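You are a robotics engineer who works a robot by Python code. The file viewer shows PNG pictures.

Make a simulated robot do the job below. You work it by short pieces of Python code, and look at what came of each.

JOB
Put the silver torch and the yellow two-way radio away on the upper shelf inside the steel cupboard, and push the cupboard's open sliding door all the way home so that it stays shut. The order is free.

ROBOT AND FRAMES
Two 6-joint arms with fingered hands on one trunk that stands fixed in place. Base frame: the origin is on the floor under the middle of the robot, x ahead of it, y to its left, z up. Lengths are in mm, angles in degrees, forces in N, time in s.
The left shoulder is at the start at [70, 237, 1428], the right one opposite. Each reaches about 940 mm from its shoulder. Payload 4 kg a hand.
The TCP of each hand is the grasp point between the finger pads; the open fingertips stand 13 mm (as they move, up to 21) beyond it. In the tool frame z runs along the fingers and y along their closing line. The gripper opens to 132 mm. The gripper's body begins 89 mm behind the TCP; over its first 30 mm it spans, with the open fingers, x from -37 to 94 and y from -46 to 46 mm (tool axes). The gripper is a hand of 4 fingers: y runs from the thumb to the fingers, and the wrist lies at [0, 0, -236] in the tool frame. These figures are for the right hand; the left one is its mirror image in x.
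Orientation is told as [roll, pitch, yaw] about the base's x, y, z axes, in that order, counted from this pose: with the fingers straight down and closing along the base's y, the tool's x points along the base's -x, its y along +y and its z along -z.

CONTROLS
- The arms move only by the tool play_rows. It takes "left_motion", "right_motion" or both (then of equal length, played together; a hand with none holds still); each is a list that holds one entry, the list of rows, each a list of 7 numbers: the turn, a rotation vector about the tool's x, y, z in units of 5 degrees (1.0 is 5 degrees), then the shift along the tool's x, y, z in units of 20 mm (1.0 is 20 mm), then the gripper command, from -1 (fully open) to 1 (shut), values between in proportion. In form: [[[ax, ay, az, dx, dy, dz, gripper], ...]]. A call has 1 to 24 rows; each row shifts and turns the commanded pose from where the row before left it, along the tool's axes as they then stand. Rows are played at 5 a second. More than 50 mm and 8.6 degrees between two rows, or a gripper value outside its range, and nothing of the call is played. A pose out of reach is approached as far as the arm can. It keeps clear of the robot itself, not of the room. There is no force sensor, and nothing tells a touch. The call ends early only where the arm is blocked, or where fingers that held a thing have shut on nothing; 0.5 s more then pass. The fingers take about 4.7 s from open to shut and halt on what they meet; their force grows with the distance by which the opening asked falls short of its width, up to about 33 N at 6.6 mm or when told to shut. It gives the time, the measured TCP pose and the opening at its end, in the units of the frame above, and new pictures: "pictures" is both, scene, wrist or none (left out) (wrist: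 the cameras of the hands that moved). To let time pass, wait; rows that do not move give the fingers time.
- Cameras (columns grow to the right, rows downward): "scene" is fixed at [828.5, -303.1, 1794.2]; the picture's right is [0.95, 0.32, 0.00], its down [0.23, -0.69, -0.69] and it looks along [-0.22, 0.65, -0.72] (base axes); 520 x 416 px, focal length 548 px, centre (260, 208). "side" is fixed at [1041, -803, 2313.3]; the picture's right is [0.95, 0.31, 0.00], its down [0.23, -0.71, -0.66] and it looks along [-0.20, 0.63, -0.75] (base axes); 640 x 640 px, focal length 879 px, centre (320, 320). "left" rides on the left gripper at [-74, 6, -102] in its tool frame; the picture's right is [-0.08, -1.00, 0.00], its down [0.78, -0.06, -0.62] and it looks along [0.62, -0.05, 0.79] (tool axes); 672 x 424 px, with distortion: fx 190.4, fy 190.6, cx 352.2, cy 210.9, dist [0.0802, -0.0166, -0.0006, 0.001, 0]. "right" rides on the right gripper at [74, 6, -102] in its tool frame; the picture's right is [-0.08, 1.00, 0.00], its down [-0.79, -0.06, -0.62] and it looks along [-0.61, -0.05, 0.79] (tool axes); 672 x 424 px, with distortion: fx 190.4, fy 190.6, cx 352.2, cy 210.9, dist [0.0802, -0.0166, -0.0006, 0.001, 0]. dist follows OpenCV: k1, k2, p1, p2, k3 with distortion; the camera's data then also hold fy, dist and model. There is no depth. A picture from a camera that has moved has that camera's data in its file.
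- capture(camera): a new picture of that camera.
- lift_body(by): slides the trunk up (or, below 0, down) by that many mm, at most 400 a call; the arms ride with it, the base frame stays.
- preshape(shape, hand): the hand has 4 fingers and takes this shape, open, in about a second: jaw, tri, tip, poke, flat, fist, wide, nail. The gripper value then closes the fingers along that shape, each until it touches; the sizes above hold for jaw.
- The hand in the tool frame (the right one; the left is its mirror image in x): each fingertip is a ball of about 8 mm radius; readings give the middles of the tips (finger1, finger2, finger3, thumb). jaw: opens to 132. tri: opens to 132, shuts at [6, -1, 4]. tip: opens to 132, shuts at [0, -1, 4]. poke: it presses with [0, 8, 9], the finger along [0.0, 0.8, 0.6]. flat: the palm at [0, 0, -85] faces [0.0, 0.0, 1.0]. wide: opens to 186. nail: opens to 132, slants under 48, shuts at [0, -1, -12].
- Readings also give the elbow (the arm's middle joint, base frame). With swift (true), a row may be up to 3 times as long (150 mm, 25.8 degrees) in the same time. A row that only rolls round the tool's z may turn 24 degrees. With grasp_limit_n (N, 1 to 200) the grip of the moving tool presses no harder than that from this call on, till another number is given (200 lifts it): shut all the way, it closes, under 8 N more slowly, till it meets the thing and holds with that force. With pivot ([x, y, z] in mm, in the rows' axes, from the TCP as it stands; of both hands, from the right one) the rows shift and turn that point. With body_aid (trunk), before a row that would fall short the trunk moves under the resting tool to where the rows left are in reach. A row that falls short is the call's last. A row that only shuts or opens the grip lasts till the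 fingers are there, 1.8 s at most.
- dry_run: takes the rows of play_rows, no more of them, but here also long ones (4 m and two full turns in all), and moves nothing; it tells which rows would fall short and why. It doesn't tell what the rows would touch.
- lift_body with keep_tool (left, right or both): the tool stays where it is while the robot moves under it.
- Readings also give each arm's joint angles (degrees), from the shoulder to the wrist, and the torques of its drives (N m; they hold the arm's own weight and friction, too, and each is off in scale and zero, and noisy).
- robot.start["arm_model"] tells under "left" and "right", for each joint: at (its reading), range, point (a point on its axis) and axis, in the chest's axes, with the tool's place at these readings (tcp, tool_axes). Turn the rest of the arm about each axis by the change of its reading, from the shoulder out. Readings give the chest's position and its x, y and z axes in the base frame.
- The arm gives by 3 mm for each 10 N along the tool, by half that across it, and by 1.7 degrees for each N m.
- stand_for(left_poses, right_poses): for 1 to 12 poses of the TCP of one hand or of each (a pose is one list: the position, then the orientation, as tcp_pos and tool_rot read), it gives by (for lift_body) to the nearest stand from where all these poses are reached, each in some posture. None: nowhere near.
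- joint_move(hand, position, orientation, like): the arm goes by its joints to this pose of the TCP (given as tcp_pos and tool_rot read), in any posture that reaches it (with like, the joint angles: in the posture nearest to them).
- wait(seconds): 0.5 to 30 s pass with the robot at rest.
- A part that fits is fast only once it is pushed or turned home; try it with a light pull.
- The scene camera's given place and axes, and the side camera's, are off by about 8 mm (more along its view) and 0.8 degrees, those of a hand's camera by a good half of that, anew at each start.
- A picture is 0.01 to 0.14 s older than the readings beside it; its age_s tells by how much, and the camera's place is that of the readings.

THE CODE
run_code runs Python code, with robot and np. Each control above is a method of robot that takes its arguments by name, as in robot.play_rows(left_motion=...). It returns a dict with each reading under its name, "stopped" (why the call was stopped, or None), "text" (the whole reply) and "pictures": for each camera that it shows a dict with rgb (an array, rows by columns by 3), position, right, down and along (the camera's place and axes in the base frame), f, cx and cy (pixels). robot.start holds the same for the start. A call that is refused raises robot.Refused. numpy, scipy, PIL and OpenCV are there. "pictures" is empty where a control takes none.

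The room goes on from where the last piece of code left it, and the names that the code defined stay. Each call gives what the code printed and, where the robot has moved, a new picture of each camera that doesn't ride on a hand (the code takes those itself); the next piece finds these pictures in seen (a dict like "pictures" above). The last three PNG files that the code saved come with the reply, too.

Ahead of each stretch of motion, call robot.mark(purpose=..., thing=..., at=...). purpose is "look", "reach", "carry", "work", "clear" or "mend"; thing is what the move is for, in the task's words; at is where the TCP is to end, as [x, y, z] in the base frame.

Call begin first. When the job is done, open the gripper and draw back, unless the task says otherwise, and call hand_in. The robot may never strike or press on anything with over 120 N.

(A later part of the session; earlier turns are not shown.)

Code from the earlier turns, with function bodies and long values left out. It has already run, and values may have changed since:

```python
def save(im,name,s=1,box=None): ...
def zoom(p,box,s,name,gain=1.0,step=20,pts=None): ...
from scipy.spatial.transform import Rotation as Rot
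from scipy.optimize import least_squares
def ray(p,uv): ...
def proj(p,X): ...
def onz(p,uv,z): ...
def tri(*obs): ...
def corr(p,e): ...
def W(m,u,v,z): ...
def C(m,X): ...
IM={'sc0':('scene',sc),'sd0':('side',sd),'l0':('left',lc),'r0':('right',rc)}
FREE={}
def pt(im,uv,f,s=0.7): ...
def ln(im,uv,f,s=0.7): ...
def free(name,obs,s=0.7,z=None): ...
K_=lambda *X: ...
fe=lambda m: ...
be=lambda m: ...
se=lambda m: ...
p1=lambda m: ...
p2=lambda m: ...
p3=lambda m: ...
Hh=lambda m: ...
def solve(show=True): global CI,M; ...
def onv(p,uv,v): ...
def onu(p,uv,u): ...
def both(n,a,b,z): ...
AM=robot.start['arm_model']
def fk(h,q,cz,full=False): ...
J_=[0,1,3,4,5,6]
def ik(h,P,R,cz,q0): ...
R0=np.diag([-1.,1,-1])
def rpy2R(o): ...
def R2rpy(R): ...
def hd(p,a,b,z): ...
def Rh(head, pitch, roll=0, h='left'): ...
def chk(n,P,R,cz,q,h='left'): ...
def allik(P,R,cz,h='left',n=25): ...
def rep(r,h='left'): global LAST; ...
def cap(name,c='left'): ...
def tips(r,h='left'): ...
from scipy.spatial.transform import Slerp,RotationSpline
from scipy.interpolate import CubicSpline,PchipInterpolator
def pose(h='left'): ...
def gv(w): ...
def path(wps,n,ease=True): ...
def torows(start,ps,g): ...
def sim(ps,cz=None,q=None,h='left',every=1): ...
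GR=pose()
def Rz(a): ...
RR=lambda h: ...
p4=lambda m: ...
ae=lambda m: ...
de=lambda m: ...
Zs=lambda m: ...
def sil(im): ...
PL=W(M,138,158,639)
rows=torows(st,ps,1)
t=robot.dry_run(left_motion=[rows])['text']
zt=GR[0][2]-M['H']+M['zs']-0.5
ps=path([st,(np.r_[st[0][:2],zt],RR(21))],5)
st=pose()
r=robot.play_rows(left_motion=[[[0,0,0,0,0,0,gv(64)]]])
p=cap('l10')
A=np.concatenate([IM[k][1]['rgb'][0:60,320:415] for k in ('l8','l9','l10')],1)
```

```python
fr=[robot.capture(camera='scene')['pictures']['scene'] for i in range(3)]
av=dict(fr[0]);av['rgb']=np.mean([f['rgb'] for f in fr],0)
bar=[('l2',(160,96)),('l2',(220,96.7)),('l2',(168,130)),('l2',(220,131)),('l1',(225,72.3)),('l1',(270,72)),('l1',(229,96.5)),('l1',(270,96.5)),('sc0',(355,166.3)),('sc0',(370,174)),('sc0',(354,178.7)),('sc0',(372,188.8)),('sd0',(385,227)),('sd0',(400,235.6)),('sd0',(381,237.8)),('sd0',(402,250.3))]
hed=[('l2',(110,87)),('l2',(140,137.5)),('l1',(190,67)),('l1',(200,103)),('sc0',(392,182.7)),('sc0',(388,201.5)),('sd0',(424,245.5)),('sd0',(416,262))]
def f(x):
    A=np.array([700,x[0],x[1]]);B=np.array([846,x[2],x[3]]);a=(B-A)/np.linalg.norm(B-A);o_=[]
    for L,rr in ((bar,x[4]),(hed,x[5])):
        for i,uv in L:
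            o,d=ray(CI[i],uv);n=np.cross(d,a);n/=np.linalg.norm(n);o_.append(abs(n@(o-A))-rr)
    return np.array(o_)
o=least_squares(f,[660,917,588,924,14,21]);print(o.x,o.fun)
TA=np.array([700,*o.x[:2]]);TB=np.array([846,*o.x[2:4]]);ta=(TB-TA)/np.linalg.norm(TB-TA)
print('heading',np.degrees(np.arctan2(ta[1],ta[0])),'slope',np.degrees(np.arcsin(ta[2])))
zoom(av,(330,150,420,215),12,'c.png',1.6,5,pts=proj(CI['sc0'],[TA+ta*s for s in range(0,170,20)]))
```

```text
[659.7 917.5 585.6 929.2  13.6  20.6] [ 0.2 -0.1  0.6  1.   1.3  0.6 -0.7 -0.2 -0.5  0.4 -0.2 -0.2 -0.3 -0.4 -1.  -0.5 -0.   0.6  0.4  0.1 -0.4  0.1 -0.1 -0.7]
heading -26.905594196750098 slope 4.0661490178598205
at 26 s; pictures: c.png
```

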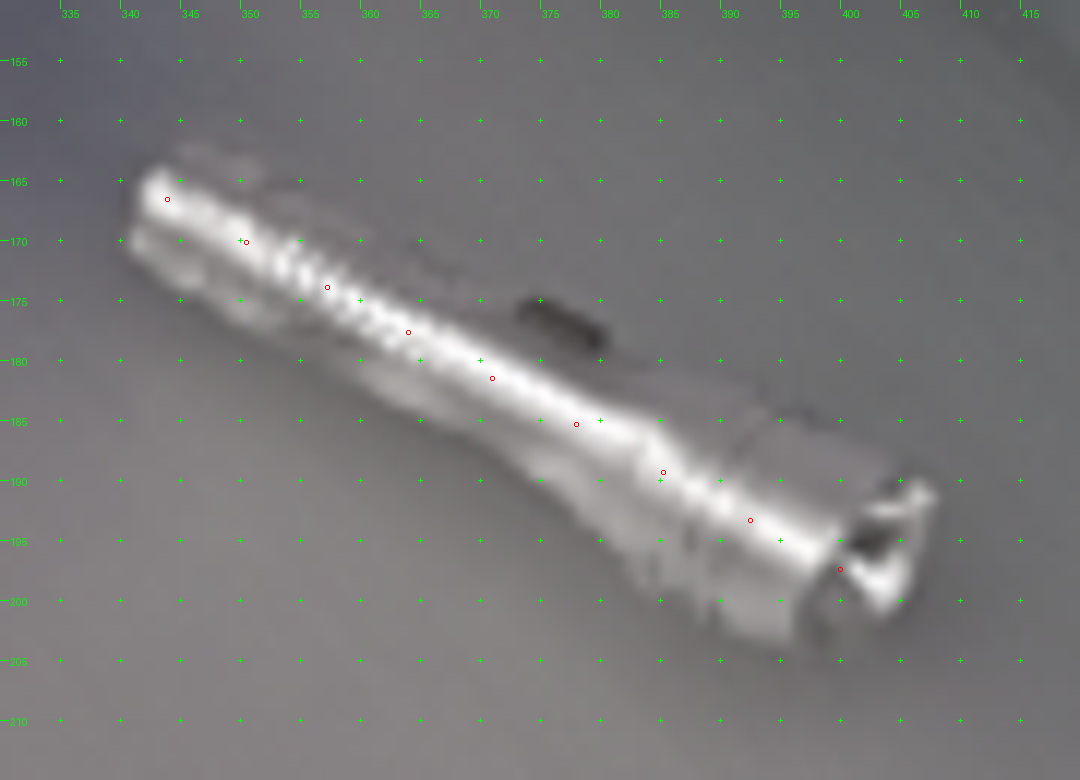

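```python
BOX={'top':((0,0,858),(1200,600,900)),'rail':((12,28,843),(1190,75,860)),'post':((12,29,0),(47,65,860)),'side':((12,60,190),(18,570,860)),'shelf':((15,85,521),(1185,560,547)),
'door':((482,50,200),(1060,70,846)),'door2':((570,28,200),(1160,50,846)),'handle':((498,8,560),(520,50,720)),'drill':((130,195,547),(275,310,760)),'bag':((398,228,547),(600,380,595)),
'radio':((112,127,547),(164,196,733)),'tub':((435,185,900),(556,305,1000)),'bottle':((415,430,900),(525,485,1130)),'cart':((-900,80,0),(-115,560,900))}
HS=[((x,y,z),r_) for x in (-23,0,23) for y,z,r_ in ((30,5,9),(45,-10,12),(58,-36,14),(45,-65,13),(30,-90,14))]+[((0,y,z),r_) for y,z,r_ in ((-30,3,9),(-45,-12,13),(-60,-38,15),(-45,-65,14),(-30,-90,14))]+[((0,0,-115),50),((0,0,-160),32),((0,0,-200),34),((0,0,-236),35),((-78,6,-106),20),((-50,6,-120),14),((45,0,-115),16)]
def spheres(q,cz,extra=(),h='left'):
    p,R,pts,ax=fk(h,q,cz,True);o=[(p+R@np.array(c),r_,'hand%d'%i) for i,(c,r_) in enumerate(list(HS)+list(extra))]
    for s,r_ in ((0,48),(.2,40),(.4,42),(.55,52),(.68,53),(.8,50)): o.append((pts[3]+(pts[5]-pts[3])*s,r_,'fore%.1f'%s))
    for s in (.4,.7): o.append((pts[1]+(pts[3]-pts[1])*s,60,'upper'))
    return o
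def clear(q,cz,extra=(),skip=()):
    S_=spheres(q,cz,extra);X=np.array([C(M,s[0]) for s in S_]);rr=np.array([s[1] for s in S_]);out=[]
    for k,(lo,hi) in BOX.items():
        if k in skip: continue
        d=np.linalg.norm(np.maximum(0,np.maximum(np.array(lo)-X,X-np.array(hi))),axis=1)-rr;i=d.argmin();out.append((round(d[i]),k,S_[i][2]))
    return sorted(out)[:2]
def sim(ps,cz=None,q=None,h='left',every=1,extra=(),skip=()):
    q=LAST[h+'_joint angles'] if q is None else q;cz=LAST['chest position'][2] if cz is None else cz
    for i,(P,R) in enumerate(ps):
        q,e=ik(h,P,R,cz,q);_,_,pts,_=fk(h,q,cz,True)
        if i%every==0 or i==len(ps)-1 or e>1: print(i,'tcp',np.round(C(M,P)),'q',np.round(q[J_]),'e%.0f'%e,'wr',np.round(C(M,pts[5])),np.round(pts[5][:2]),'elb',np.round(pts[3]),clear(q,cz,extra,skip))
    return q
def Rt(head,al=13,be=19): return Rz(head)@Rot.from_euler('x',be,degrees=True).as_matrix()@Rot.from_euler('y',-al,degrees=True).as_matrix()@R0
def mix(Ra,Rb,s): return Slerp([0,1],Rot.from_matrix([Ra,Rb]))(s).as_matrix()
RT=Rt(-26.5);print(RT,R2rpy(RT))
TG=np.array([741,641,917.])-5.5*RT[:,2];TP=TG-75*RT[:,2]
st=pose();Ra=st[1]
ps1=path([st,(W(M,176,72,644),Ra),(W(M,200,-55,700),mix(Ra,RT,0.08))],10);q=sim(ps1,every=2)
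ps2=path([ps1[-1],(W(M,150,-105,850),mix(Ra,RT,0.45)),(W(M,165,-20,985),mix(Ra,RT,0.75)),(W(M,230,220,1015),mix(Ra,RT,0.95)),(TP,RT)],24);q=sim(ps2,q=q)
qg=sim([(TG,RT)],q=q)
rows1=torows(st,ps1,gv(64));rows2=torows(ps1[-1],ps2,gv(50));a=np.array(rows2);print(np.linalg.norm(a[:,:3],axis=1).max()*5,np.linalg.norm(a[:,3:6],axis=1).max()*20)
for h_ in (20,35,45): sim([(W(M,345,180,569),Rt(h_))],q=[5,30,0,85,10,-60,120])
```

```text
[[-0.8  0.4  0.3]
 [ 0.5  0.8  0.2]
 [-0.2  0.3 -0.9]] [ 19.5 -12.3 -30.8]
0 tcp [141. 152. 637.] q [  0.  12.  95. -17. -42. -56.] e0 wr [225. -34. 756.] [446. 312.] elb [103. 312. 753.] [(-9, 'radio', 'hand0'), (20, 'drill', 'hand15')]
2 tcp [164. 104. 640.] q [ -8.  11. 105. -19. -43. -54.] e0 wr [247. -82. 759.] [396. 294.] elb [ 53. 304. 751.] [(12, 'radio', 'hand10'), (58, 'post', 'hand12')]
4 tcp [184.  47. 649.] q [-16.   7. 114. -24. -45. -53.] e0 wr [ 264. -139.  769.] [343. 265.] elb [  1. 279. 753.] [(67, 'radio', 'hand10'), (80, 'post', 'hand12')]
6 tcp [196.  -7. 671.] q [-23.  -2. 124. -28. -47. -54.] e0 wr [ 271. -195.  793.] [299. 231.] elb [-42. 225. 762.] [(101, 'top', 'hand26'), (105, 'post', 'hand11')]
8 tcp [200. -50. 696.] q [-28. -13. 131. -31. -46. -61.] e0 wr [ 270. -238.  821.] [269. 200.] elb [-68. 153. 782.] [(117, 'top', 'hand26'), (130, 'post', 'hand11')]
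9 tcp [200. -55. 700.] q [-29. -15. 132. -31. -45. -62.] e0 wr [ 269. -243.  825.] [266. 196.] elb [-71. 142. 786.] [(120, 'top', 'hand26'), (133, 'post', 'hand11')]
0 tcp [197. -58. 705.] q [-29. -18. 132. -31. -46. -63.] e0 wr [ 264. -247.  830.] [267. 190.] elb [-67. 126. 790.] [(121, 'top', 'hand26'), (130, 'rail', 'hand11')]
1 tcp [188. -67. 718.] q [-28. -23. 134. -34. -45. -66.] e19 wr [ 256. -252.  844.] [270. 180.] elb [-60.  97. 798.] [(114, 'top', 'hand11'), (120, 'rail', 'hand11')]
2 tcp [175. -80. 741.] q [-27. -23. 136. -37. -43. -72.] e111 wr [ 258. -248.  860.] [271. 184.] elb [-55.  97. 796.] [(81, 'top', 'hand11'), (85, 'rail', 'hand10')]
3 tcp [165. -90. 764.] q [-28. -23. 138. -39. -35. -86.] e242 wr [ 262. -248.  868.] [268. 187.] elb [-55.  97. 797.] [(37, 'top', 'hand16'), (48, 'rail', 'hand16')]
4 tcp [158. -97. 787.] q [ -35.  -23.  138.  -16.  -22. -121.] e376 wr [ 285. -270.  850.] [236. 188.] elb [-92.  97. 814.] [(50, 'top', 'hand16'), (71, 'rail', 'hand16')]
5 tcp [ 153. -102.  811.] q [ -46.  -23.  143.   19.  -29. -157.] e470 wr [ 327. -302.  847.] [183. 195.] elb [-145.   97.  851.] [(118, 'top', 'hand17'), (140, 'rail', 'hand16')]
6 tcp [ 150. -105.  834.] q [ -44.  -23.  144.   -3.  -42. -125.] e453 wr [ 325. -297.  857.] [189. 197.] elb [-139.   97.  846.] [(139, 'top', 'hand17'), (154, 'rail', 'hand17')]
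7 tcp [ 150. -105.  858.] q [ -60.  -23.  141. -104.   35.  -15.] e559 wr [ 375. -354.  816.] [113. 192.] elb [-202.   97.  913.] [(207, 'top', 'hand17'), (230, 'rail', 'hand17')]
8 tcp [151. -98. 886.] q [ -26.  -23.  144. -164.   96.  113.] e436 wr [ 276. -247.  906.] [259. 197.] elb [-50.  97. 794.] [(198, 'top', 'hand26'), (224, 'rail', 'hand26')]
9 tcp [153. -85. 916.] q [  -6.  -23.  144. -164.  115.  124.] e455 wr [ 235. -207.  985.] [316. 197.] elb [ 66.  97. 772.] [(163, 'top', 'hand26'), (194, 'rail', 'hand26')]
10 tcp [156. -67. 944.] q [   5.  -23.  144. -164.  115.  129.] e458 wr [ 222. -194. 1034.] [334. 197.] elb [130.  97. 778.] [(150, 'top', 'hand26'), (192, 'rail', 'hand26')]
11 tcp [160. -47. 967.] q [  16.  -23.  144. -164.  115.  136.] e473 wr [ 216. -188. 1088.] [343. 197.] elb [193.  97. 796.] [(155, 'top', 'hand17'), (193, 'rail', 'hand17')]
12 tcp [164. -25. 983.] q [  28.  -23.  144. -164.  115.  147.] e494 wr [ 218. -190. 1142.] [340. 197.] elb [252.  97. 827.] [(178, 'top', 'hand17'), (225, 'rail', 'hand17')]
13 tcp [170.   0. 991.] q [  44.  -23.  144. -164.  115.  168.] e534 wr [ 233. -205. 1217.] [319. 197.] elb [322.  97. 889.] [(226, 'top', 'fore0.2'), (255, 'rail', 'fore0.0')]
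14 tcp [179.  34. 999.] q [  48.  -19.  144. -164.  115.  172.] e548 wr [ 242. -205. 1232.] [312. 204.] elb [342. 119. 901.] [(195, 'top', 'fore0.0'), (226, 'rail', 'fore0.0')]
15 tcp [ 190.   74. 1005.] q [  46.   -6.  144. -164.  115.  172.] e500 wr [ 253. -184. 1220.] [320. 226.] elb [348. 198. 879.] [(136, 'top', 'fore0.0'), (164, 'rail', 'fore0.0')]
16 tcp [ 203.  118. 1010.] q [  46.   11.  129. -164.  115.  172.] e402 wr [ 221.  -91. 1217.] [408. 269.] elb [344. 306. 882.] [(62, 'top', 'fore0.0'), (92, 'rail', 'fore0.0')]
17 tcp [ 216.  163. 1013.] q [  49.   23.  112. -164.  115.  172.] e338 wr [ 215.    9. 1222.] [483. 336.] elb [341. 375. 912.] [(17, 'top', 'fore0.0'), (58, 'rail', 'fore0.0')]
18 tcp [ 227.  208. 1015.] q [  53.   29.   99. -164.  115.  172.] e305 wr [ 229.   86. 1227.] [528. 399.] elb [340. 410. 941.] [(9, 'top', 'fore0.0'), (58, 'rail', 'fore0.0')]
19 tcp [ 237.  251. 1014.] q [  57.   33.   87. -164.  115.  172.] e277 wr [ 247.  148. 1229.] [559. 456.] elb [340. 430. 966.] [(23, 'top', 'fore0.0'), (71, 'rail', 'fore0.0')]
20 tcp [ 245.  295. 1008.] q [  61.   35.   75. -164.  115.  172.] e255 wr [ 268.  203. 1225.] [583. 510.] elb [343. 441. 990.] [(43, 'top', 'fore0.0'), (89, 'rail', 'fore0.0')]
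21 tcp [ 253.  340. 1000.] q [  66.   35.   62. -164.  107.  172.] e241 wr [ 279.  248. 1216.] [608. 549.] elb [ 351.  441. 1014.] [(67, 'top', 'fore0.0'), (111, 'rail', 'fore0.0')]
22 tcp [258. 368. 993.] q [  70.   35.   53. -164.  101.  172.] e233 wr [ 284.  274. 1209.] [622. 571.] elb [ 358.  440. 1034.] [(70, 'top', 'hand15'), (119, 'tub', 'fore0.4')]
23 tcp [259. 377. 991.] q [  72.   34.   50. -164.   99.  172.] e230 wr [ 286.  282. 1207.] [627. 578.] elb [ 360.  439. 1041.] [(68, 'top', 'hand15'), (120, 'tub', 'fore0.4')]
0 tcp [251. 405. 922.] q [  72.   33.   38. -164.   87.  172.] e220 wr [ 278.  309. 1137.] [652. 591.] elb [ 364.  433. 1039.] [(0, 'top', 'hand15'), (98, 'tub', 'fore0.6')]
7.541526731053779 47.29973811420429
0 tcp [345. 180. 569.] q [  9.  30.  82.   8. -84. 104.] e0 wr [299. 100. 787.] [488. 459.] elb [148. 418. 803.] [(-2, 'drill', 'hand24'), (0, 'rail', 'fore0.7')]
0 tcp [345. 180. 569.] q [ 13.  28.  77.   5. -89. 116.] e0 wr [280. 115. 787.] [512. 456.] elb [173. 405. 803.] [(-2, 'rail', 'fore0.7'), (0, 'shelf', 'hand15')]
0 tcp [345. 180. 569.] q [ 17.  27.  73.   3. -92. 125.] e0 wr [270. 127. 787.] [528. 457.] elb [191. 399. 806.] [(-3, 'rail', 'fore0.7'), (0, 'shelf', 'hand15')]
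at 26 s; pictures: none, as the robot has not moved
```

```python
import time
BOX['drill']=((130,198,547),(272,310,758))
def clr_all(q,cz,extra=(),skip=()):
    S_=spheres(q,cz,extra);X=np.array([s[0] for s in S_]);X=C(M,X.T).T;rr=np.array([s[1] for s in S_])
    lo=np.array([b[0] for k,b in BOX.items() if k not in skip])[:,None];hi=np.array([b[1] for k,b in BOX.items() if k not in skip])[:,None]
    D=np.maximum(lo-X,X-hi);d=np.linalg.norm(np.maximum(0,D),axis=2)+np.minimum(0,D.max(2))
    return d.min(0)-rr
RG=np.array(AM['left']['range'])[J_]
def q7(x): return np.insert(x,2,0,axis=-1)
def optpath(qs,cz,extra=(),skip=(),mar=45,N=22,qprev=None,nfev=30):
    qs=np.array(qs,float);k=len(qs);u=np.linspace(0,1,k);s=np.linspace(0,1,N)
    def Q(x): return CubicSpline(u,np.vstack([qs[0],x.reshape(-1,6),qs[-1]]),bc_type='natural')
    def f(x):
        q=Q(x)(s);F=[fk('left',a,cz) for a in q7(q)];P=np.array([a[0] for a in F]);Rs=Rot.from_matrix([a[1] for a in F])
        w=np.degrees((Rs[1:]*Rs[:-1].inv()).as_rotvec())
        c=np.array([clr_all(a,cz,extra,skip) for a in q7(q)[1:-1]])
        return np.r_[np.diff(P,axis=0).ravel()*0.15,np.diff(P,2,axis=0).ravel()*0.3,np.diff(q,axis=0).ravel()*0.4,np.diff(q,2,axis=0).ravel()*1.5,w.ravel()*0.6,np.maximum(0,mar-c).ravel()*0.6,np.maximum(0,RG[:,0]+7-q).ravel()*4,np.maximum(0,q-RG[:,1]+7).ravel()*4]
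    o=least_squares(f,qs[1:-1].ravel(),max_nfev=nfev,diff_step=1e-4,x_scale=10)
    return q7(Q(o.x)(np.linspace(0,1,40)))
cz=LAST['chest position'][2]
qP,e=ik('left',TP,RT,cz,[70,34,0,50,30,-85,60]);print(qP,e);print(ik('left',TG,RT,cz,qP))
st=pose();A1=(W(M,176,72,644),st[1]);qa,e=ik('left',*A1,cz,LAST['left_joint angles'])
t0=time.time()
Qp=optpath([qa[J_],[-20,3,130,-5,-55,-50],[0,3,137,20,-80,-25],[30,10,132,30,-105,10],[52,28,100,30,-105,45],qP[J_]],cz)
print(time.time()-t0)
ps=path([st]+[fk('left',q,cz) for q in Qp],36);sim(ps)
a=np.array(torows(st,ps,0));print(np.linalg.norm(a[:,:3],axis=1).max()*5,np.linalg.norm(a[:,3:6],axis=1).max()*20)
```

```text
[ 74.2  34.    0.   45.8  10.1 -99.3  33.8] 0.0003110880242333387
(array([ 75.5,  32.7,   0. ,  31.4,   8.6, -86. ,  32.2]), np.float64(0.014681078737824569))
3.9963924884796143
0 tcp [145. 148. 637.] q [ -1.  12.  96. -17. -42. -56.] e0 wr [229. -38. 756.] [440. 311.] elb [ 97. 313. 753.] [(-9, 'radio', 'hand0'), (26, 'drill', 'hand15')]
1 tcp [163. 120. 638.] q [ -6.  12. 102. -18. -43. -54.] e0 wr [246. -66. 757.] [408. 304.] elb [ 65. 313. 752.] [(-4, 'radio', 'hand10'), (54, 'drill', 'hand15')]
2 tcp [177.  84. 641.] q [-12.  11. 108. -20. -43. -54.] e0 wr [ 260. -102.  761.] [373. 289.] elb [ 30. 303. 752.] [(32, 'radio', 'hand10'), (66, 'shelf', 'hand0')]
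3 tcp [171.  64. 649.] q [-13.   8. 112. -20. -46. -54.] e0 wr [ 254. -119.  773.] [365. 272.] elb [ 23. 286. 750.] [(50, 'radio', 'hand10'), (65, 'post', 'hand12')]
4 tcp [159.  46. 663.] q [-12.   5. 115. -18. -52. -55.] e0 wr [ 243. -129.  797.] [366. 257.] elb [ 26. 267. 748.] [(56, 'post', 'hand12'), (62, 'radio', 'hand15')]
5 tcp [147.  28. 677.] q [-11.   2. 119. -15. -58. -55.] e0 wr [ 234. -139.  820.] [365. 244.] elb [ 30. 249. 746.] [(50, 'post', 'hand11'), (65, 'rail', 'hand26')]
6 tcp [136.   9. 692.] q [-10.  -1. 122. -13. -63. -54.] e0 wr [ 227. -147.  844.] [364. 234.] elb [ 36. 232. 745.] [(44, 'post', 'hand11'), (54, 'top', 'hand26')]
7 tcp [124.  -9. 709.] q [ -9.  -3. 126. -11. -69. -54.] e0 wr [ 222. -154.  868.] [363. 225.] elb [ 42. 215. 745.] [(44, 'post', 'hand11'), (46, 'top', 'hand26')]
8 tcp [112. -26. 729.] q [ -8.  -6. 128.  -9. -74. -53.] e0 wr [ 218. -160.  892.] [361. 219.] elb [ 52. 199. 746.] [(44, 'top', 'hand26'), (46, 'post', 'hand10')]
9 tcp [100. -41. 750.] q [ -6.  -9. 131.  -7. -79. -52.] e0 wr [ 215. -164.  916.] [361. 213.] elb [ 63. 184. 748.] [(47, 'top', 'hand26'), (51, 'post', 'hand10')]
10 tcp [ 87. -54. 774.] q [ -4. -11. 133.  -5. -84. -50.] e0 wr [ 212. -166.  941.] [361. 209.] elb [ 79. 170. 750.] [(46, 'top', 'hand12'), (57, 'post', 'hand10')]
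11 tcp [ 75. -64. 800.] q [ -1. -13. 135.  -4. -89. -48.] e0 wr [ 209. -168.  966.] [363. 206.] elb [ 97. 158. 754.] [(42, 'top', 'hand11'), (64, 'post', 'hand10')]
12 tcp [ 62. -72. 828.] q [  3. -14. 136.  -2. -94. -45.] e0 wr [ 205. -167.  991.] [365. 204.] elb [119. 147. 759.] [(42, 'top', 'hand10'), (69, 'rail', 'hand10')]
13 tcp [ 50. -76. 858.] q [  7. -16. 137.  -2. -99. -41.] e0 wr [ 200. -166. 1017.] [370. 202.] elb [145. 140. 765.] [(44, 'top', 'hand10'), (75, 'rail', 'hand10')]
14 tcp [ 39. -75. 889.] q [  12.  -16.  137.   -1. -103.  -36.] e0 wr [ 195. -162. 1044.] [376. 201.] elb [174. 137. 774.] [(42, 'top', 'hand10'), (85, 'rail', 'hand10')]
15 tcp [ 29. -66. 919.] q [  18.  -16.  136.   -1. -106.  -31.] e0 wr [ 188. -155. 1070.] [387. 201.] elb [206. 141. 785.] [(48, 'top', 'hand10'), (93, 'rail', 'hand15')]
16 tcp [ 23. -47. 944.] q [  23.  -14.  134.   -2. -107.  -25.] e0 wr [ 179. -144. 1093.] [400. 202.] elb [235. 151. 796.] [(46, 'top', 'hand15'), (90, 'rail', 'hand15')]
17 tcp [ 19. -24. 965.] q [  28.  -11.  131.   -3. -108.  -19.] e0 wr [ 170. -130. 1112.] [416. 205.] elb [262. 165. 808.] [(41, 'top', 'hand15'), (89, 'rail', 'hand15')]
18 tcp [ 17.   2. 982.] q [  32.   -9.  128.   -4. -108.  -14.] e0 wr [ 161. -115. 1128.] [434. 210.] elb [284. 182. 820.] [(44, 'top', 'hand16'), (91, 'rail', 'hand16')]
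19 tcp [ 17.  30. 996.] q [  36.   -6.  124.   -5. -108.   -9.] e0 wr [ 152.  -96. 1143.] [453. 216.] elb [305. 199. 834.] [(55, 'top', 'hand16'), (97, 'post', 'hand16')]
20 tcp [  18.   59. 1007.] q [  40.   -3.  119.   -5. -108.   -5.] e0 wr [ 142.  -75. 1156.] [475. 224.] elb [322. 216. 849.] [(67, 'top', 'hand16'), (107, 'post', 'hand16')]
21 tcp [  21.   89. 1015.] q [  43.   -0.  114.   -5. -108.   -1.] e0 wr [ 133.  -51. 1168.] [498. 235.] elb [338. 234. 864.] [(75, 'top', 'hand16'), (115, 'post', 'hand16')]
22 tcp [  26.  119. 1020.] q [  47.    2.  109.   -6. -108.    3.] e0 wr [ 125.  -25. 1179.] [522. 248.] elb [352. 251. 881.] [(81, 'top', 'hand16'), (122, 'rail', 'hand16')]
23 tcp [  33.  148. 1022.] q [  50.    5.  103.   -5. -108.    7.] e0 wr [ 120.    3. 1188.] [546. 263.] elb [363. 267. 898.] [(73, 'top', 'fore0.2'), (109, 'rail', 'fore0.0')]
24 tcp [  44.  176. 1023.] q [  53.    8.   97.   -5. -108.   10.] e0 wr [ 117.   32. 1195.] [568. 282.] elb [372. 284. 914.] [(59, 'top', 'fore0.0'), (97, 'rail', 'fore0.0')]
25 tcp [  57.  203. 1023.] q [  56.   10.   92.   -4. -108.   13.] e0 wr [ 118.   62. 1202.] [589. 304.] elb [379. 300. 931.] [(47, 'top', 'fore0.0'), (90, 'rail', 'fore0.0')]
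26 tcp [  73.  230. 1021.] q [  58.   13.   86.   -3. -108.   16.] e0 wr [ 123.   92. 1207.] [607. 328.] elb [383. 316. 947.] [(41, 'top', 'fore0.0'), (87, 'rail', 'fore0.0')]
27 tcp [  91.  255. 1019.] q [  61.   15.   80.   -2. -107.   19.] e0 wr [ 132.  122. 1211.] [622. 356.] elb [386. 332. 963.] [(40, 'top', 'fore0.0'), (88, 'rail', 'fore0.0')]
28 tcp [ 112.  278. 1017.] q [  63.   18.   75.   -1. -107.   21.] e0 wr [ 145.  152. 1213.] [634. 386.] elb [387. 349. 978.] [(44, 'top', 'fore0.0'), (93, 'rail', 'fore0.0')]
29 tcp [ 134.  300. 1013.] q [  65.   21.   69.    1. -106.   24.] e0 wr [ 162.  180. 1215.] [642. 418.] elb [387. 365. 992.] [(52, 'top', 'fore0.0'), (100, 'rail', 'fore0.0')]
30 tcp [ 158.  321. 1010.] q [  67.   24.   64.    3. -105.   26.] e0 wr [ 182.  207. 1216.] [647. 452.] elb [ 384.  381. 1006.] [(62, 'top', 'fore0.0'), (109, 'rail', 'fore0.0')]
31 tcp [ 184.  339. 1005.] q [  69.   26.   59.    5. -103.   28.] e0 wr [ 206.  232. 1215.] [648. 486.] elb [ 381.  396. 1019.] [(73, 'top', 'fore0.0'), (119, 'rail', 'fore0.0')]
32 tcp [ 210.  355. 1001.] q [  71.   29.   54.    7. -102.   30.] e0 wr [ 233.  255. 1214.] [645. 521.] elb [ 376.  411. 1032.] [(77, 'top', 'hand15'), (129, 'rail', 'fore0.0')]
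33 tcp [237. 368. 996.] q [  73.   32.   50.    9. -100.   32.] e0 wr [ 261.  275. 1211.] [639. 556.] elb [ 369.  426. 1044.] [(73, 'top', 'hand15'), (127, 'bottle', 'hand12')]
34 tcp [254. 375. 992.] q [  74.   33.   47.   10. -100.   33.] e0 wr [ 279.  286. 1209.] [634. 576.] elb [ 365.  434. 1050.] [(70, 'top', 'hand15'), (107, 'bottle', 'hand12')]
35 tcp [259. 377. 991.] q [ 74.  34.  46.  10. -99.  34.] e0 wr [ 285.  289. 1209.] [632. 583.] elb [ 364.  437. 1053.] [(70, 'top', 'hand15'), (100, 'bottle', 'hand12')]
6.033260634195937 38.90910283023294
at 26 s; pictures: none, as the robot has not moved
```

```python
RG[1,0]=-11;RG[2,1]=146;RG[4,0]=-116
hv=np.array([np.cos(np.radians(21)),np.sin(np.radians(21)),0])
A0=(st[0]-40*hv+[0,0,2],st[1]);A1=(st[0]-85*hv+[0,0,6],st[1]);qa,e=ik('left',*A1,cz,LAST['left_joint angles'])
Qp=optpath([qa[J_],[-20,3,130,-5,-55,-50],[0,3,137,20,-80,-25],[30,10,132,30,-105,10],[52,28,100,30,-105,45],qP[J_]],cz,mar=52)
ps=path([st,A0]+[fk('left',q,cz) for q in Qp],34);sim(ps)
allrows=torows(st,ps,[gv(64)]*12+[gv(w) for w in np.linspace(64,50,4)]+[gv(50)]*18)
a=np.array(allrows);print(np.linalg.norm(a[:,:3],axis=1).max()*5,np.linalg.norm(a[:,3:6],axis=1).max()*20)
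print(robot.dry_run(left_motion=[allrows[:24]])['text'])
print(robot.dry_run(left_motion=[torows(st,ps[1::2]+[(TG,RT)],gv(50))])['text'])
```

```text
0 tcp [142. 150. 637.] q [  0.  12.  96. -17. -42. -56.] e0 wr [225. -36. 756.] [444. 310.] elb [101. 311. 753.] [(-9, 'radio', 'hand0'), (25, 'drill', 'hand15')]
1 tcp [152. 126. 639.] q [ -4.  11. 100. -18. -43. -55.] e0 wr [236. -60. 758.] [419. 301.] elb [ 76. 307. 751.] [(-9, 'radio', 'hand10'), (49, 'drill', 'hand15')]
2 tcp [172.  84. 642.] q [-11.  10. 108. -21. -44. -54.] e0 wr [ 256. -102.  761.] [376. 285.] elb [ 33. 299. 751.] [(32, 'radio', 'hand10'), (66, 'post', 'hand12')]
3 tcp [165.  62. 652.] q [-12.   8. 112. -17. -48. -54.] e0 wr [ 252. -116.  781.] [368. 273.] elb [ 27. 287. 750.] [(49, 'radio', 'hand15'), (61, 'post', 'hand12')]
4 tcp [157.  41. 665.] q [-12.   6. 117. -13. -53. -53.] e0 wr [ 248. -128.  803.] [363. 262.] elb [ 24. 276. 749.] [(57, 'post', 'hand12'), (67, 'radio', 'hand15')]
5 tcp [147.  19. 678.] q [-13.   5. 121.  -9. -58. -52.] e0 wr [ 246. -138.  825.] [357. 254.] elb [ 23. 266. 748.] [(53, 'post', 'hand11'), (64, 'top', 'hand26')]
6 tcp [137.  -3. 695.] q [-12.   3. 125.  -5. -63. -51.] e0 wr [ 245. -147.  847.] [351. 247.] elb [ 23. 255. 747.] [(53, 'post', 'hand11'), (55, 'top', 'hand26')]
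7 tcp [126. -23. 714.] q [-12.   1. 128.  -2. -68. -49.] e0 wr [ 244. -154.  870.] [347. 241.] elb [ 27. 246. 746.] [(50, 'top', 'hand26'), (56, 'post', 'hand10')]
8 tcp [115. -41. 735.] q [-11.  -0. 132.   2. -73. -48.] e0 wr [ 244. -160.  894.] [343. 237.] elb [ 34. 237. 746.] [(49, 'top', 'hand26'), (60, 'post', 'hand10')]
9 tcp [102. -57. 761.] q [ -9.  -1. 134.   5. -78. -45.] e0 wr [ 242. -163.  919.] [343. 233.] elb [ 47. 228. 745.] [(53, 'top', 'hand26'), (66, 'post', 'hand10')]
10 tcp [ 89. -69. 789.] q [ -6.  -2. 137.   8. -83. -42.] e0 wr [ 239. -163.  945.] [344. 231.] elb [ 66. 221. 744.] [(51, 'top', 'hand11'), (73, 'post', 'hand10')]
11 tcp [ 75. -78. 820.] q [ -2.  -3. 138.  11. -89. -38.] e0 wr [ 235. -161.  972.] [348. 229.] elb [ 91. 216. 745.] [(50, 'top', 'hand10'), (76, 'rail', 'hand10')]
12 tcp [ 62. -82. 853.] q [  3.  -4. 139.  13. -94. -33.] e0 wr [ 230. -158. 1001.] [354. 228.] elb [122. 212. 749.] [(51, 'top', 'hand10'), (81, 'rail', 'hand10')]
13 tcp [ 49. -81. 888.] q [ 10.  -4. 139.  15. -99. -28.] e0 wr [ 223. -151. 1031.] [364. 228.] elb [160. 210. 756.] [(49, 'top', 'hand10'), (91, 'post', 'hand10')]
14 tcp [ 37. -71. 922.] q [  16.   -4.  138.   16. -103.  -21.] e0 wr [ 213. -142. 1062.] [378. 228.] elb [200. 212. 769.] [(55, 'top', 'hand10'), (98, 'rail', 'hand15')]
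15 tcp [ 27. -52. 950.] q [  23.   -3.  135.   15. -106.  -15.] e0 wr [ 202. -129. 1089.] [395. 229.] elb [236. 216. 785.] [(52, 'top', 'hand15'), (97, 'rail', 'hand15')]
16 tcp [ 19. -28. 973.] q [  28.   -2.  132.   13. -107.  -10.] e0 wr [ 190. -114. 1112.] [414. 231.] elb [266. 223. 803.] [(48, 'top', 'hand16'), (97, 'rail', 'hand16')]
17 tcp [ 14.  -0. 992.] q [  33.   -1.  127.   11. -108.   -5.] e0 wr [ 177.  -97. 1133.] [435. 234.] elb [292. 231. 821.] [(53, 'top', 'hand16'), (100, 'post', 'hand16')]
18 tcp [  10.   29. 1006.] q [  38.    1.  123.    9. -108.   -1.] e0 wr [ 164.  -77. 1151.] [458. 238.] elb [314. 240. 839.] [(65, 'top', 'hand16'), (107, 'post', 'hand16')]
19 tcp [   9.   59. 1018.] q [  42.    2.  117.    8. -109.    3.] e0 wr [ 152.  -55. 1167.] [482. 245.] elb [333. 250. 859.] [(78, 'top', 'hand16'), (118, 'post', 'hand16')]
20 tcp [  10.   90. 1026.] q [  46.    4.  111.    6. -109.    7.] e0 wr [ 140.  -30. 1182.] [508. 254.] elb [349. 261. 878.] [(83, 'top', 'fore0.2'), (120, 'rail', 'fore0.0')]
21 tcp [  14.  121. 1031.] q [  50.    6.  105.    5. -109.   10.] e0 wr [ 130.   -3. 1195.] [534. 266.] elb [363. 272. 898.] [(73, 'top', 'fore0.0'), (106, 'rail', 'fore0.0')]
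22 tcp [  22.  152. 1034.] q [  54.    8.   99.    4. -109.   13.] e0 wr [ 123.   26. 1206.] [560. 282.] elb [374. 285. 918.] [(58, 'top', 'fore0.0'), (96, 'rail', 'fore0.0')]
23 tcp [  33.  182. 1035.] q [  57.   10.   92.    3. -109.   16.] e0 wr [ 120.   56. 1215.] [583. 301.] elb [382. 298. 937.] [(48, 'top', 'fore0.0'), (92, 'rail', 'fore0.0')]
24 tcp [  48.  211. 1035.] q [  60.   12.   86.    2. -109.   18.] e0 wr [ 121.   86. 1222.] [604. 323.] elb [389. 312. 955.] [(45, 'top', 'fore0.0'), (92, 'rail', 'fore0.0')]
25 tcp [  67.  239. 1032.] q [  63.   15.   80.    2. -109.   20.] e0 wr [ 127.  117. 1226.] [622. 349.] elb [392. 327. 972.] [(47, 'top', 'fore0.0'), (96, 'rail', 'fore0.0')]
26 tcp [  89.  265. 1029.] q [  65.   17.   74.    3. -108.   23.] e0 wr [ 139.  148. 1228.] [635. 379.] elb [393. 342. 988.] [(53, 'top', 'fore0.0'), (102, 'rail', 'fore0.0')]
27 tcp [ 114.  290. 1024.] q [  67.   20.   68.    4. -107.   25.] e0 wr [ 155.  177. 1228.] [645. 412.] elb [ 392.  359. 1002.] [(61, 'top', 'fore0.0'), (109, 'rail', 'fore0.0')]
28 tcp [ 142.  312. 1019.] q [  69.   23.   63.    5. -105.   27.] e0 wr [ 177.  205. 1226.] [649. 446.] elb [ 389.  376. 1014.] [(70, 'top', 'fore0.0'), (117, 'rail', 'fore0.0')]
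29 tcp [ 171.  333. 1012.] q [  71.   26.   58.    6. -104.   29.] e0 wr [ 201.  231. 1223.] [650. 482.] elb [ 384.  393. 1026.] [(79, 'top', 'fore0.0'), (125, 'rail', 'fore0.0')]
30 tcp [ 201.  351. 1005.] q [  72.   29.   54.    7. -102.   31.] e0 wr [ 229.  254. 1219.] [647. 518.] elb [ 378.  409. 1036.] [(82, 'top', 'hand15'), (133, 'rail', 'fore0.0')]
31 tcp [233. 367. 997.] q [  73.   32.   49.    9. -101.   32.] e0 wr [ 260.  275. 1213.] [640. 554.] elb [ 370.  425. 1045.] [(75, 'top', 'hand15'), (131, 'bottle', 'hand12')]
32 tcp [252. 375. 993.] q [  74.   33.   47.   10. -100.   33.] e0 wr [ 279.  286. 1210.] [634. 576.] elb [ 366.  434. 1051.] [(71, 'top', 'hand15'), (108, 'bottle', 'hand12')]
33 tcp [259. 377. 991.] q [ 74.  34.  46.  10. -99.  34.] e0 wr [ 285.  289. 1209.] [632. 583.] elb [ 364.  437. 1053.] [(70, 'top', 'hand15'), (100, 'bottle', 'hand12')]
6.730024023392379 46.48376329007956
every row is in reach
left fingertips at the last pose, as now bent (base frame): [[772.0, 318.0, 1059.0], [765.0, 340.0, 1056.0], [758.0, 361.0, 1054.0], [708.0, 315.0, 1005.0]]
every row is in reach
left fingertips at the last pose, as now bent (base frame): [[774.0, 662.0, 935.0], [755.0, 673.0, 930.0], [736.0, 685.0, 925.0], [722.0, 605.0, 905.0]]
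at 26 s; pictures: scene, side
```

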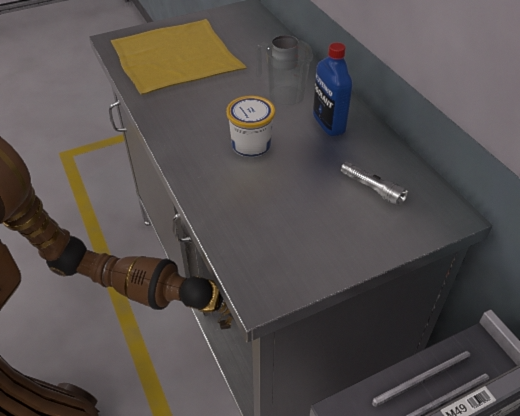

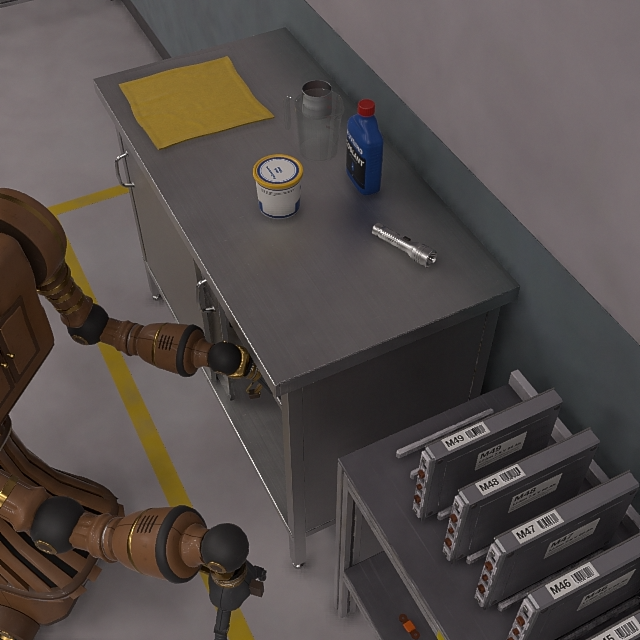

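```python
full=path([st,A0]+[fk('left',q,cz) for q in Qp],120,ease=False)
k=27;psA=path([st]+full[:k+1],11);psB=path(full[k:],24)
def mx(rows):
    a=np.array(rows);return round(np.linalg.norm(a[:,:3],axis=1).max()*5,1),round(np.linalg.norm(a[:,3:6],axis=1).max()*20,1)
rowsA=torows(st,psA,gv(64));print(mx(rowsA),mx(torows(psA[-1],psB,0)),C(M,psA[-1][0]))
robot.mark(purpose='clear',thing='yellow two-way radio',at=psA[-1][0].tolist())
r=robot.play_rows(left_motion=[rowsA]);rep(r)
p=cap('l11');zoom(p,(0,0,672,424),2,'a.png',1.8,40)
```

```text
(np.float64(5.8), np.float64(37.7)) (np.float64(6.5), np.float64(41.8)) [119.7 -33.8 725.7]
t 28.9 stopped None pos [520.2, 235.9, 724.6] uvz [118.5 -34.8 724.6] rot [36.5, 33.9, -126.9] grip 62.9 q [-11.4, -0.5, 0.0, 130.1, -0.3, -70.5, -48.8] tq [7.2, -1.44, 0.33, 11.29, 0.01, 0.59, 0.52] chest [1.0, 0.2, 1103.2]
at 29 s; pictures: scene, side, a.png
```

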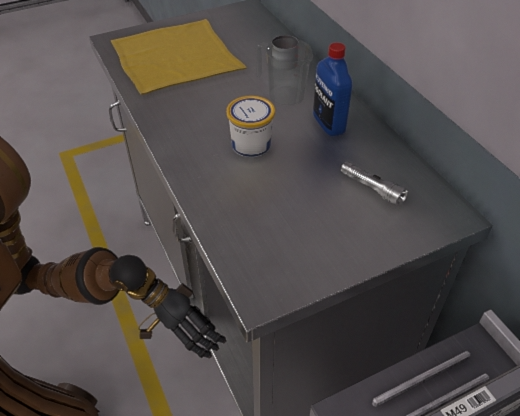

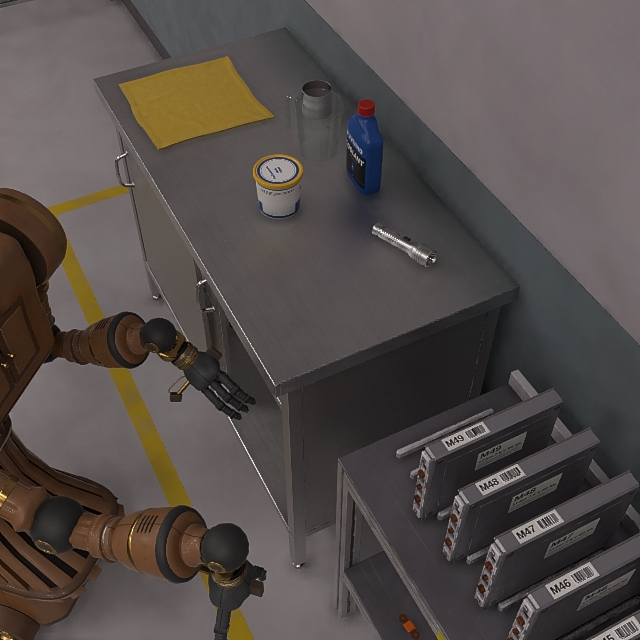

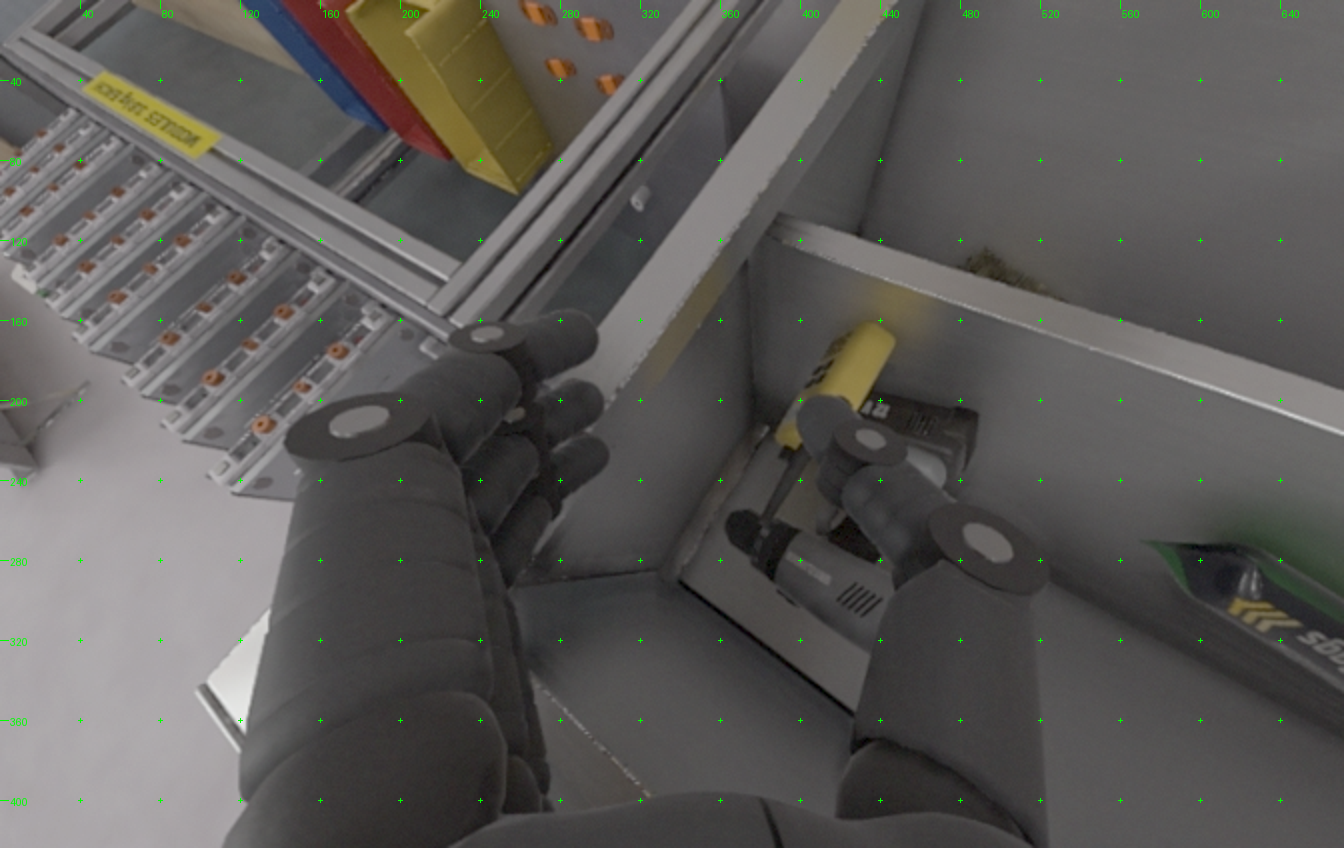

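```python
robot.mark(purpose='reach',thing='silver torch',at=TG.tolist())
rowsB=torows(pose(),psB,[gv(w) for w in np.linspace(60,48,4)]+[gv(48)]*20)
r=robot.play_rows(left_motion=[rowsB]);rep(r);print(r['left_fingertips'],TP)
p=cap('l12');zoom(p,(0,0,672,424),2,'a.png',1.3,40,pts=proj(CI['l12'],[TA+ta*s for s in range(0,170,20)]))
cap('sc12','scene');cap('sd12','side');T12=tips(r)
zoom(IM['sc12'][1],(280,90,430,215),7,'b.png',1.7,10,pts=proj(CI['sc12'],T12))
```

```text
t 34.2 stopped None pos [715.7, 624.0, 991.7] uvz [255.8 377.5 991.7] rot [19.8, -12.1, -30.9] grip 47.7 q [74.3, 33.8, 0.0, 46.1, 9.7, -99.4, 33.7] tq [22.48, 3.5, 0.32, 10.62, -0.07, 0.08, 0.52] chest [1.1, 0.1, 1103.2]
[[-22.8, 32.4, 4.6], [-0.1, 32.0, 4.6], [22.5, 32.1, 5.6], [-0.1, -33.3, 4.6]] [713.4 626.2 991.2]
at 34 s; pictures: scene, side, a.png, b.png
```

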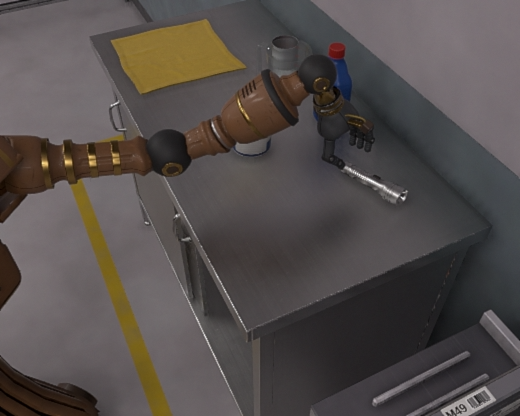

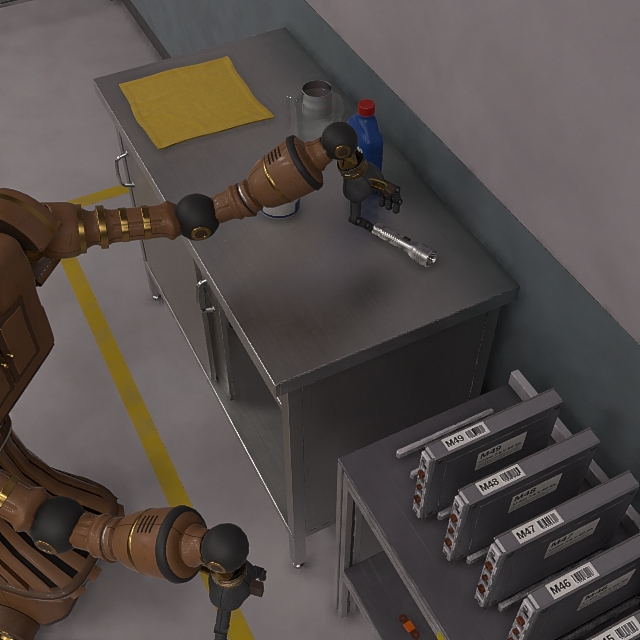

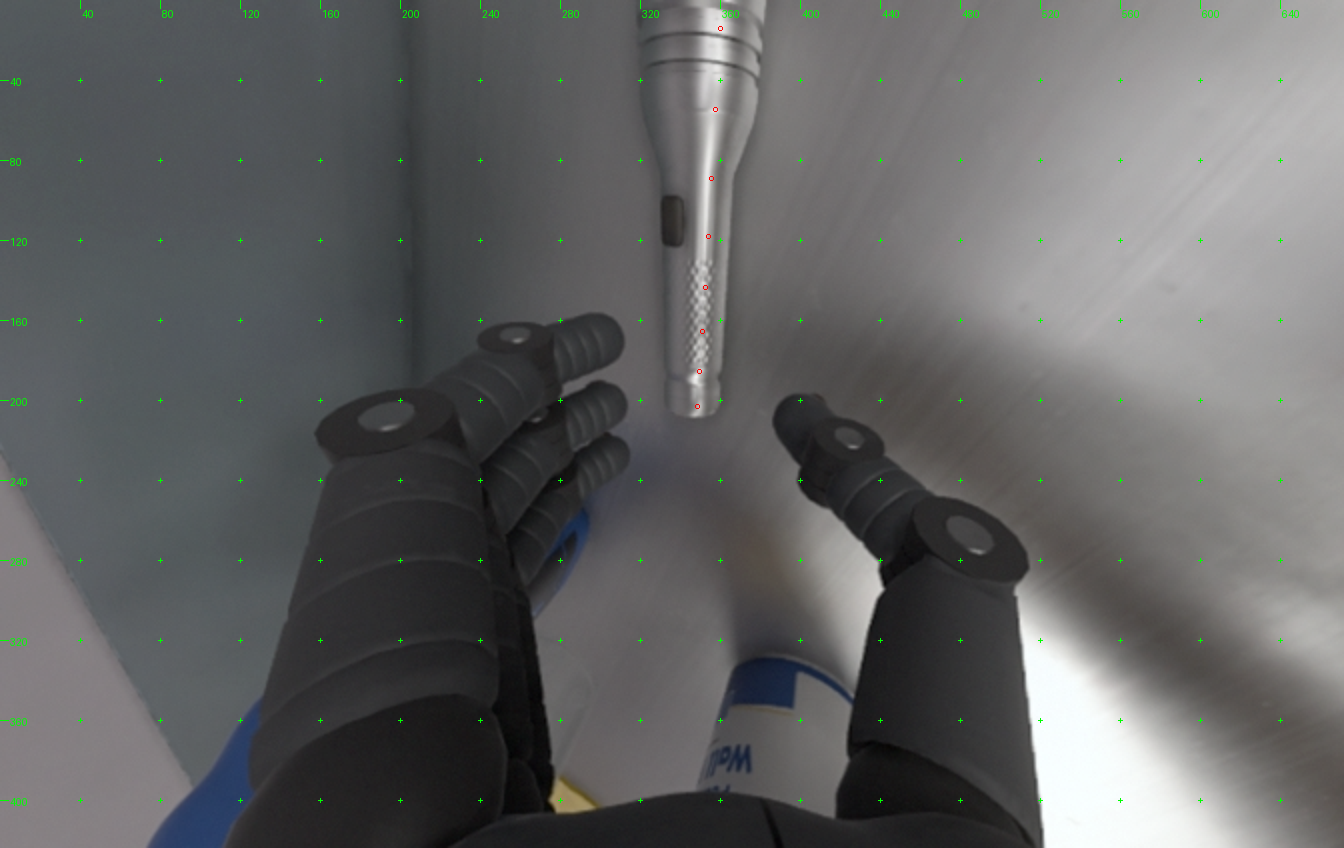

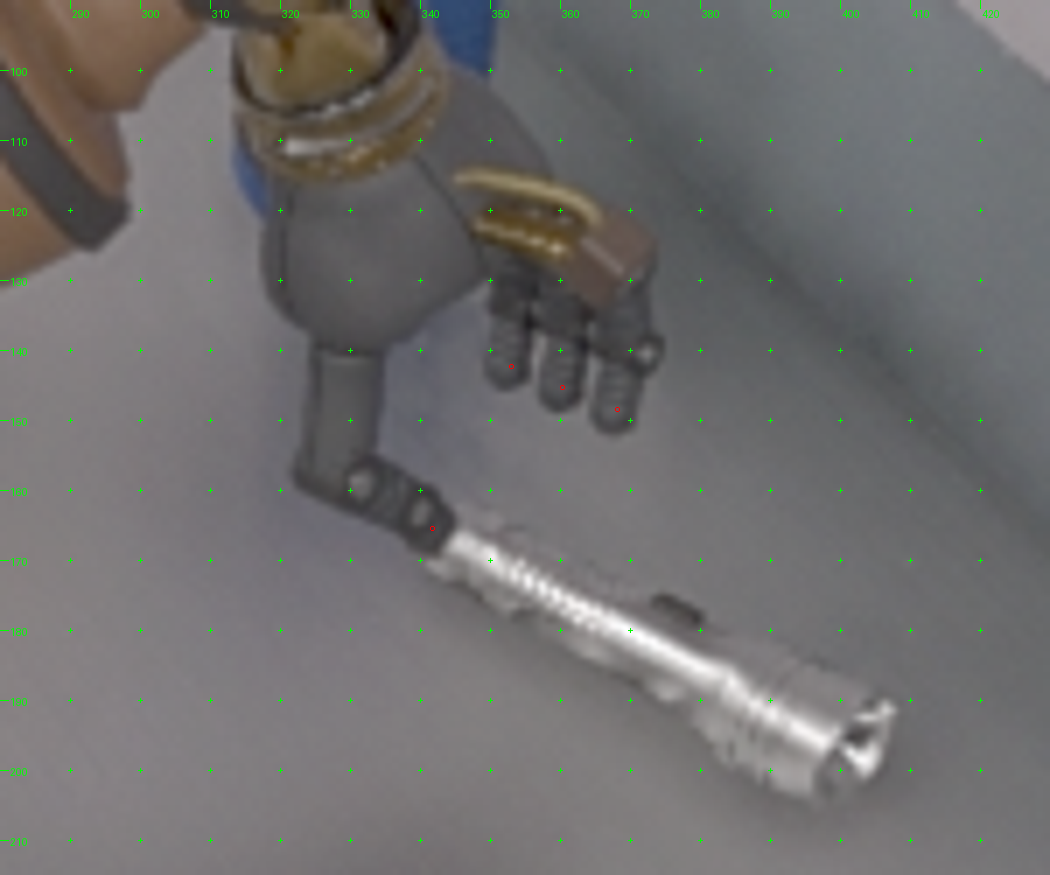

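```python
zoom(IM['l12'][1],(300,0,410,220),6,'a.png',1.3,10)
for uv,X in zip([(367.6,148.7),(360,145.5),(352.4,142.2),(341.3,165.3)],T12): pt('sc12',uv,K_(*X))
pt('l12',(336,110),FREE['sw'],1);pt('l12',(346,200),FREE['tail'],2)
solve()
bar+=[('l12',(330.5,90)),('l12',(367,90)),('l12',(332,150)),('l12',(363,150)),('l12',(332.7,183)),('l12',(360.5,183))]*2
hed+=[('l12',(320.3,40)),('l12',(379.5,45))]*2
def f(x):
    A=np.array([700,x[0],x[1]]);B=np.array([846,x[2],x[3]]);a=(B-A)/np.linalg.norm(B-A);o_=[]
    for L,rr in ((bar,x[4]),(hed,x[5])):
        for i,uv in L:
            o,d=ray(CI[i],uv);n=np.cross(d,a);n/=np.linalg.norm(n);o_.append(abs(n@(o-A))-rr)
    return np.array(o_)
o=least_squares(f,[660,917,588,924,14,21]);print(o.x,o.fun)
TA=np.array([700,*o.x[:2]]);TB=np.array([846,*o.x[2:4]]);ta=(TB-TA)/np.linalg.norm(TB-TA)
print('heading',np.degrees(np.arctan2(ta[1],ta[0])),'slope',np.degrees(np.arcsin(ta[2])))
P_,R_=pose();print('in tool',[R_.T@(TA+ta*s-P_) for s in (0,23,46,69,130)],R_.T@(FREE['sw'](M)-P_))
print('tips in hand cam',proj(CI['l12'],T12[:4]))
```

```text
{'scene': [-0.35, -0.58, -0.16, -4.48, 3.83, -15.5], 'side': [-0.51, -0.03, 0.12, -0.12, 3.41, 9.39], 'left': [-0.19, 0.08, -0.35, 0.52, -4.01, 4.94], 'right': [-0.11, -0.19, 0.22, 0.49, 2.0, 8.81]}
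ox=628.5±1.1, oy=176.8±0.8, th=44.9±0.1, H=898.9±0.9, L=1198.0±2.4, D=593.7±1.6, fu=26.1±2.8, fv=43.1±2.8, zb=195.6±5.6, vb=25.0±1.0, zs=545.9±1.2, vs=86.0±1.5, pu=12.3±1.2, pv=30.1±0.7, pw=34.3±0.4, za=857.7±0.9, du=483.8±2.9, dv=51.2±3.3
cart [770.4 150.  735.3] uvz [-119.    81.7  735.3]
lid [452.7 696.5 994.4] uvz [492.4 242.  994.4]
c1 [ 325.2 1012.5  900.9] uvz [806.3 374.5 900.9]
c2 [ 90.2 792.6 900.9] uvz [816.2  52.8 900.9]
c3 [-136.  1022.3  900.9] uvz [1138.6   54.5  900.9]
ant [ 578.   633.7 1084. ] uvz [ 359.5  286.5 1084. ]
cap [ 621.7  828.2 1126.8] uvz [ 466.6  454.7 1126.8]
antb [ 578.7  633.9 1015.7] uvz [ 359.2  287.2 1015.7]
tail [701.4 661.7 915.4] uvz [292.4 393.7 915.4]
sw [780.9 630.1 936.5] uvz [213.8 427.8 936.5]
head [847.  588.6 926.5] uvz [137.9 445.4 926.5]
dr1 [597.3 488.4 546.9] uvz [243.  197.7 546.9]
dr2 [621.9 551.9 546.9] uvz [270.6 259.9 546.9]
dr3 [613.7 483.9 547.9] uvz [228.1 206.2 547.9]
rms 0.5757978944064475
bad pt ('l2', array([386., 282.])) [-0.3 -2.1]
bad ln ('l5', array([390., 398.])) -2.089274950279116
[663.2 914.7 593.3 924.7  14.1  21.1] [-0.7 -1.1  1.4  1.7  0.8 -0.  -0.7 -0.1 -1.4 -1.  -0.   0.6 -1.5 -2.1 -0.7  0.6  1.4 -0.2  0.7  0.   0.3 -0.1  1.4 -0.2  0.7  0.   0.3 -0.1 -0.7  1.8  0.2
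  0.3 -2.2  1.4 -2.4  0.9  1.  -0.6  1.  -0.6]
heading -25.58144655611881 slope 3.52906898661581
in tool [array([49. ,  1. , 72.9]), array([26.4,  1.8, 76.8]), array([ 3.7,  2.7, 80.7]), array([-18.9,   3.5,  84.7]), array([-79. ,   5.8,  95.1])] [-40.1  14.4  74.4]
tips in hand cam [[294.5 168.4]
 [299.1 201.7]
 [302.2 226.8]
 [400.8 208.5]]
at 34 s; pictures: a.png
```

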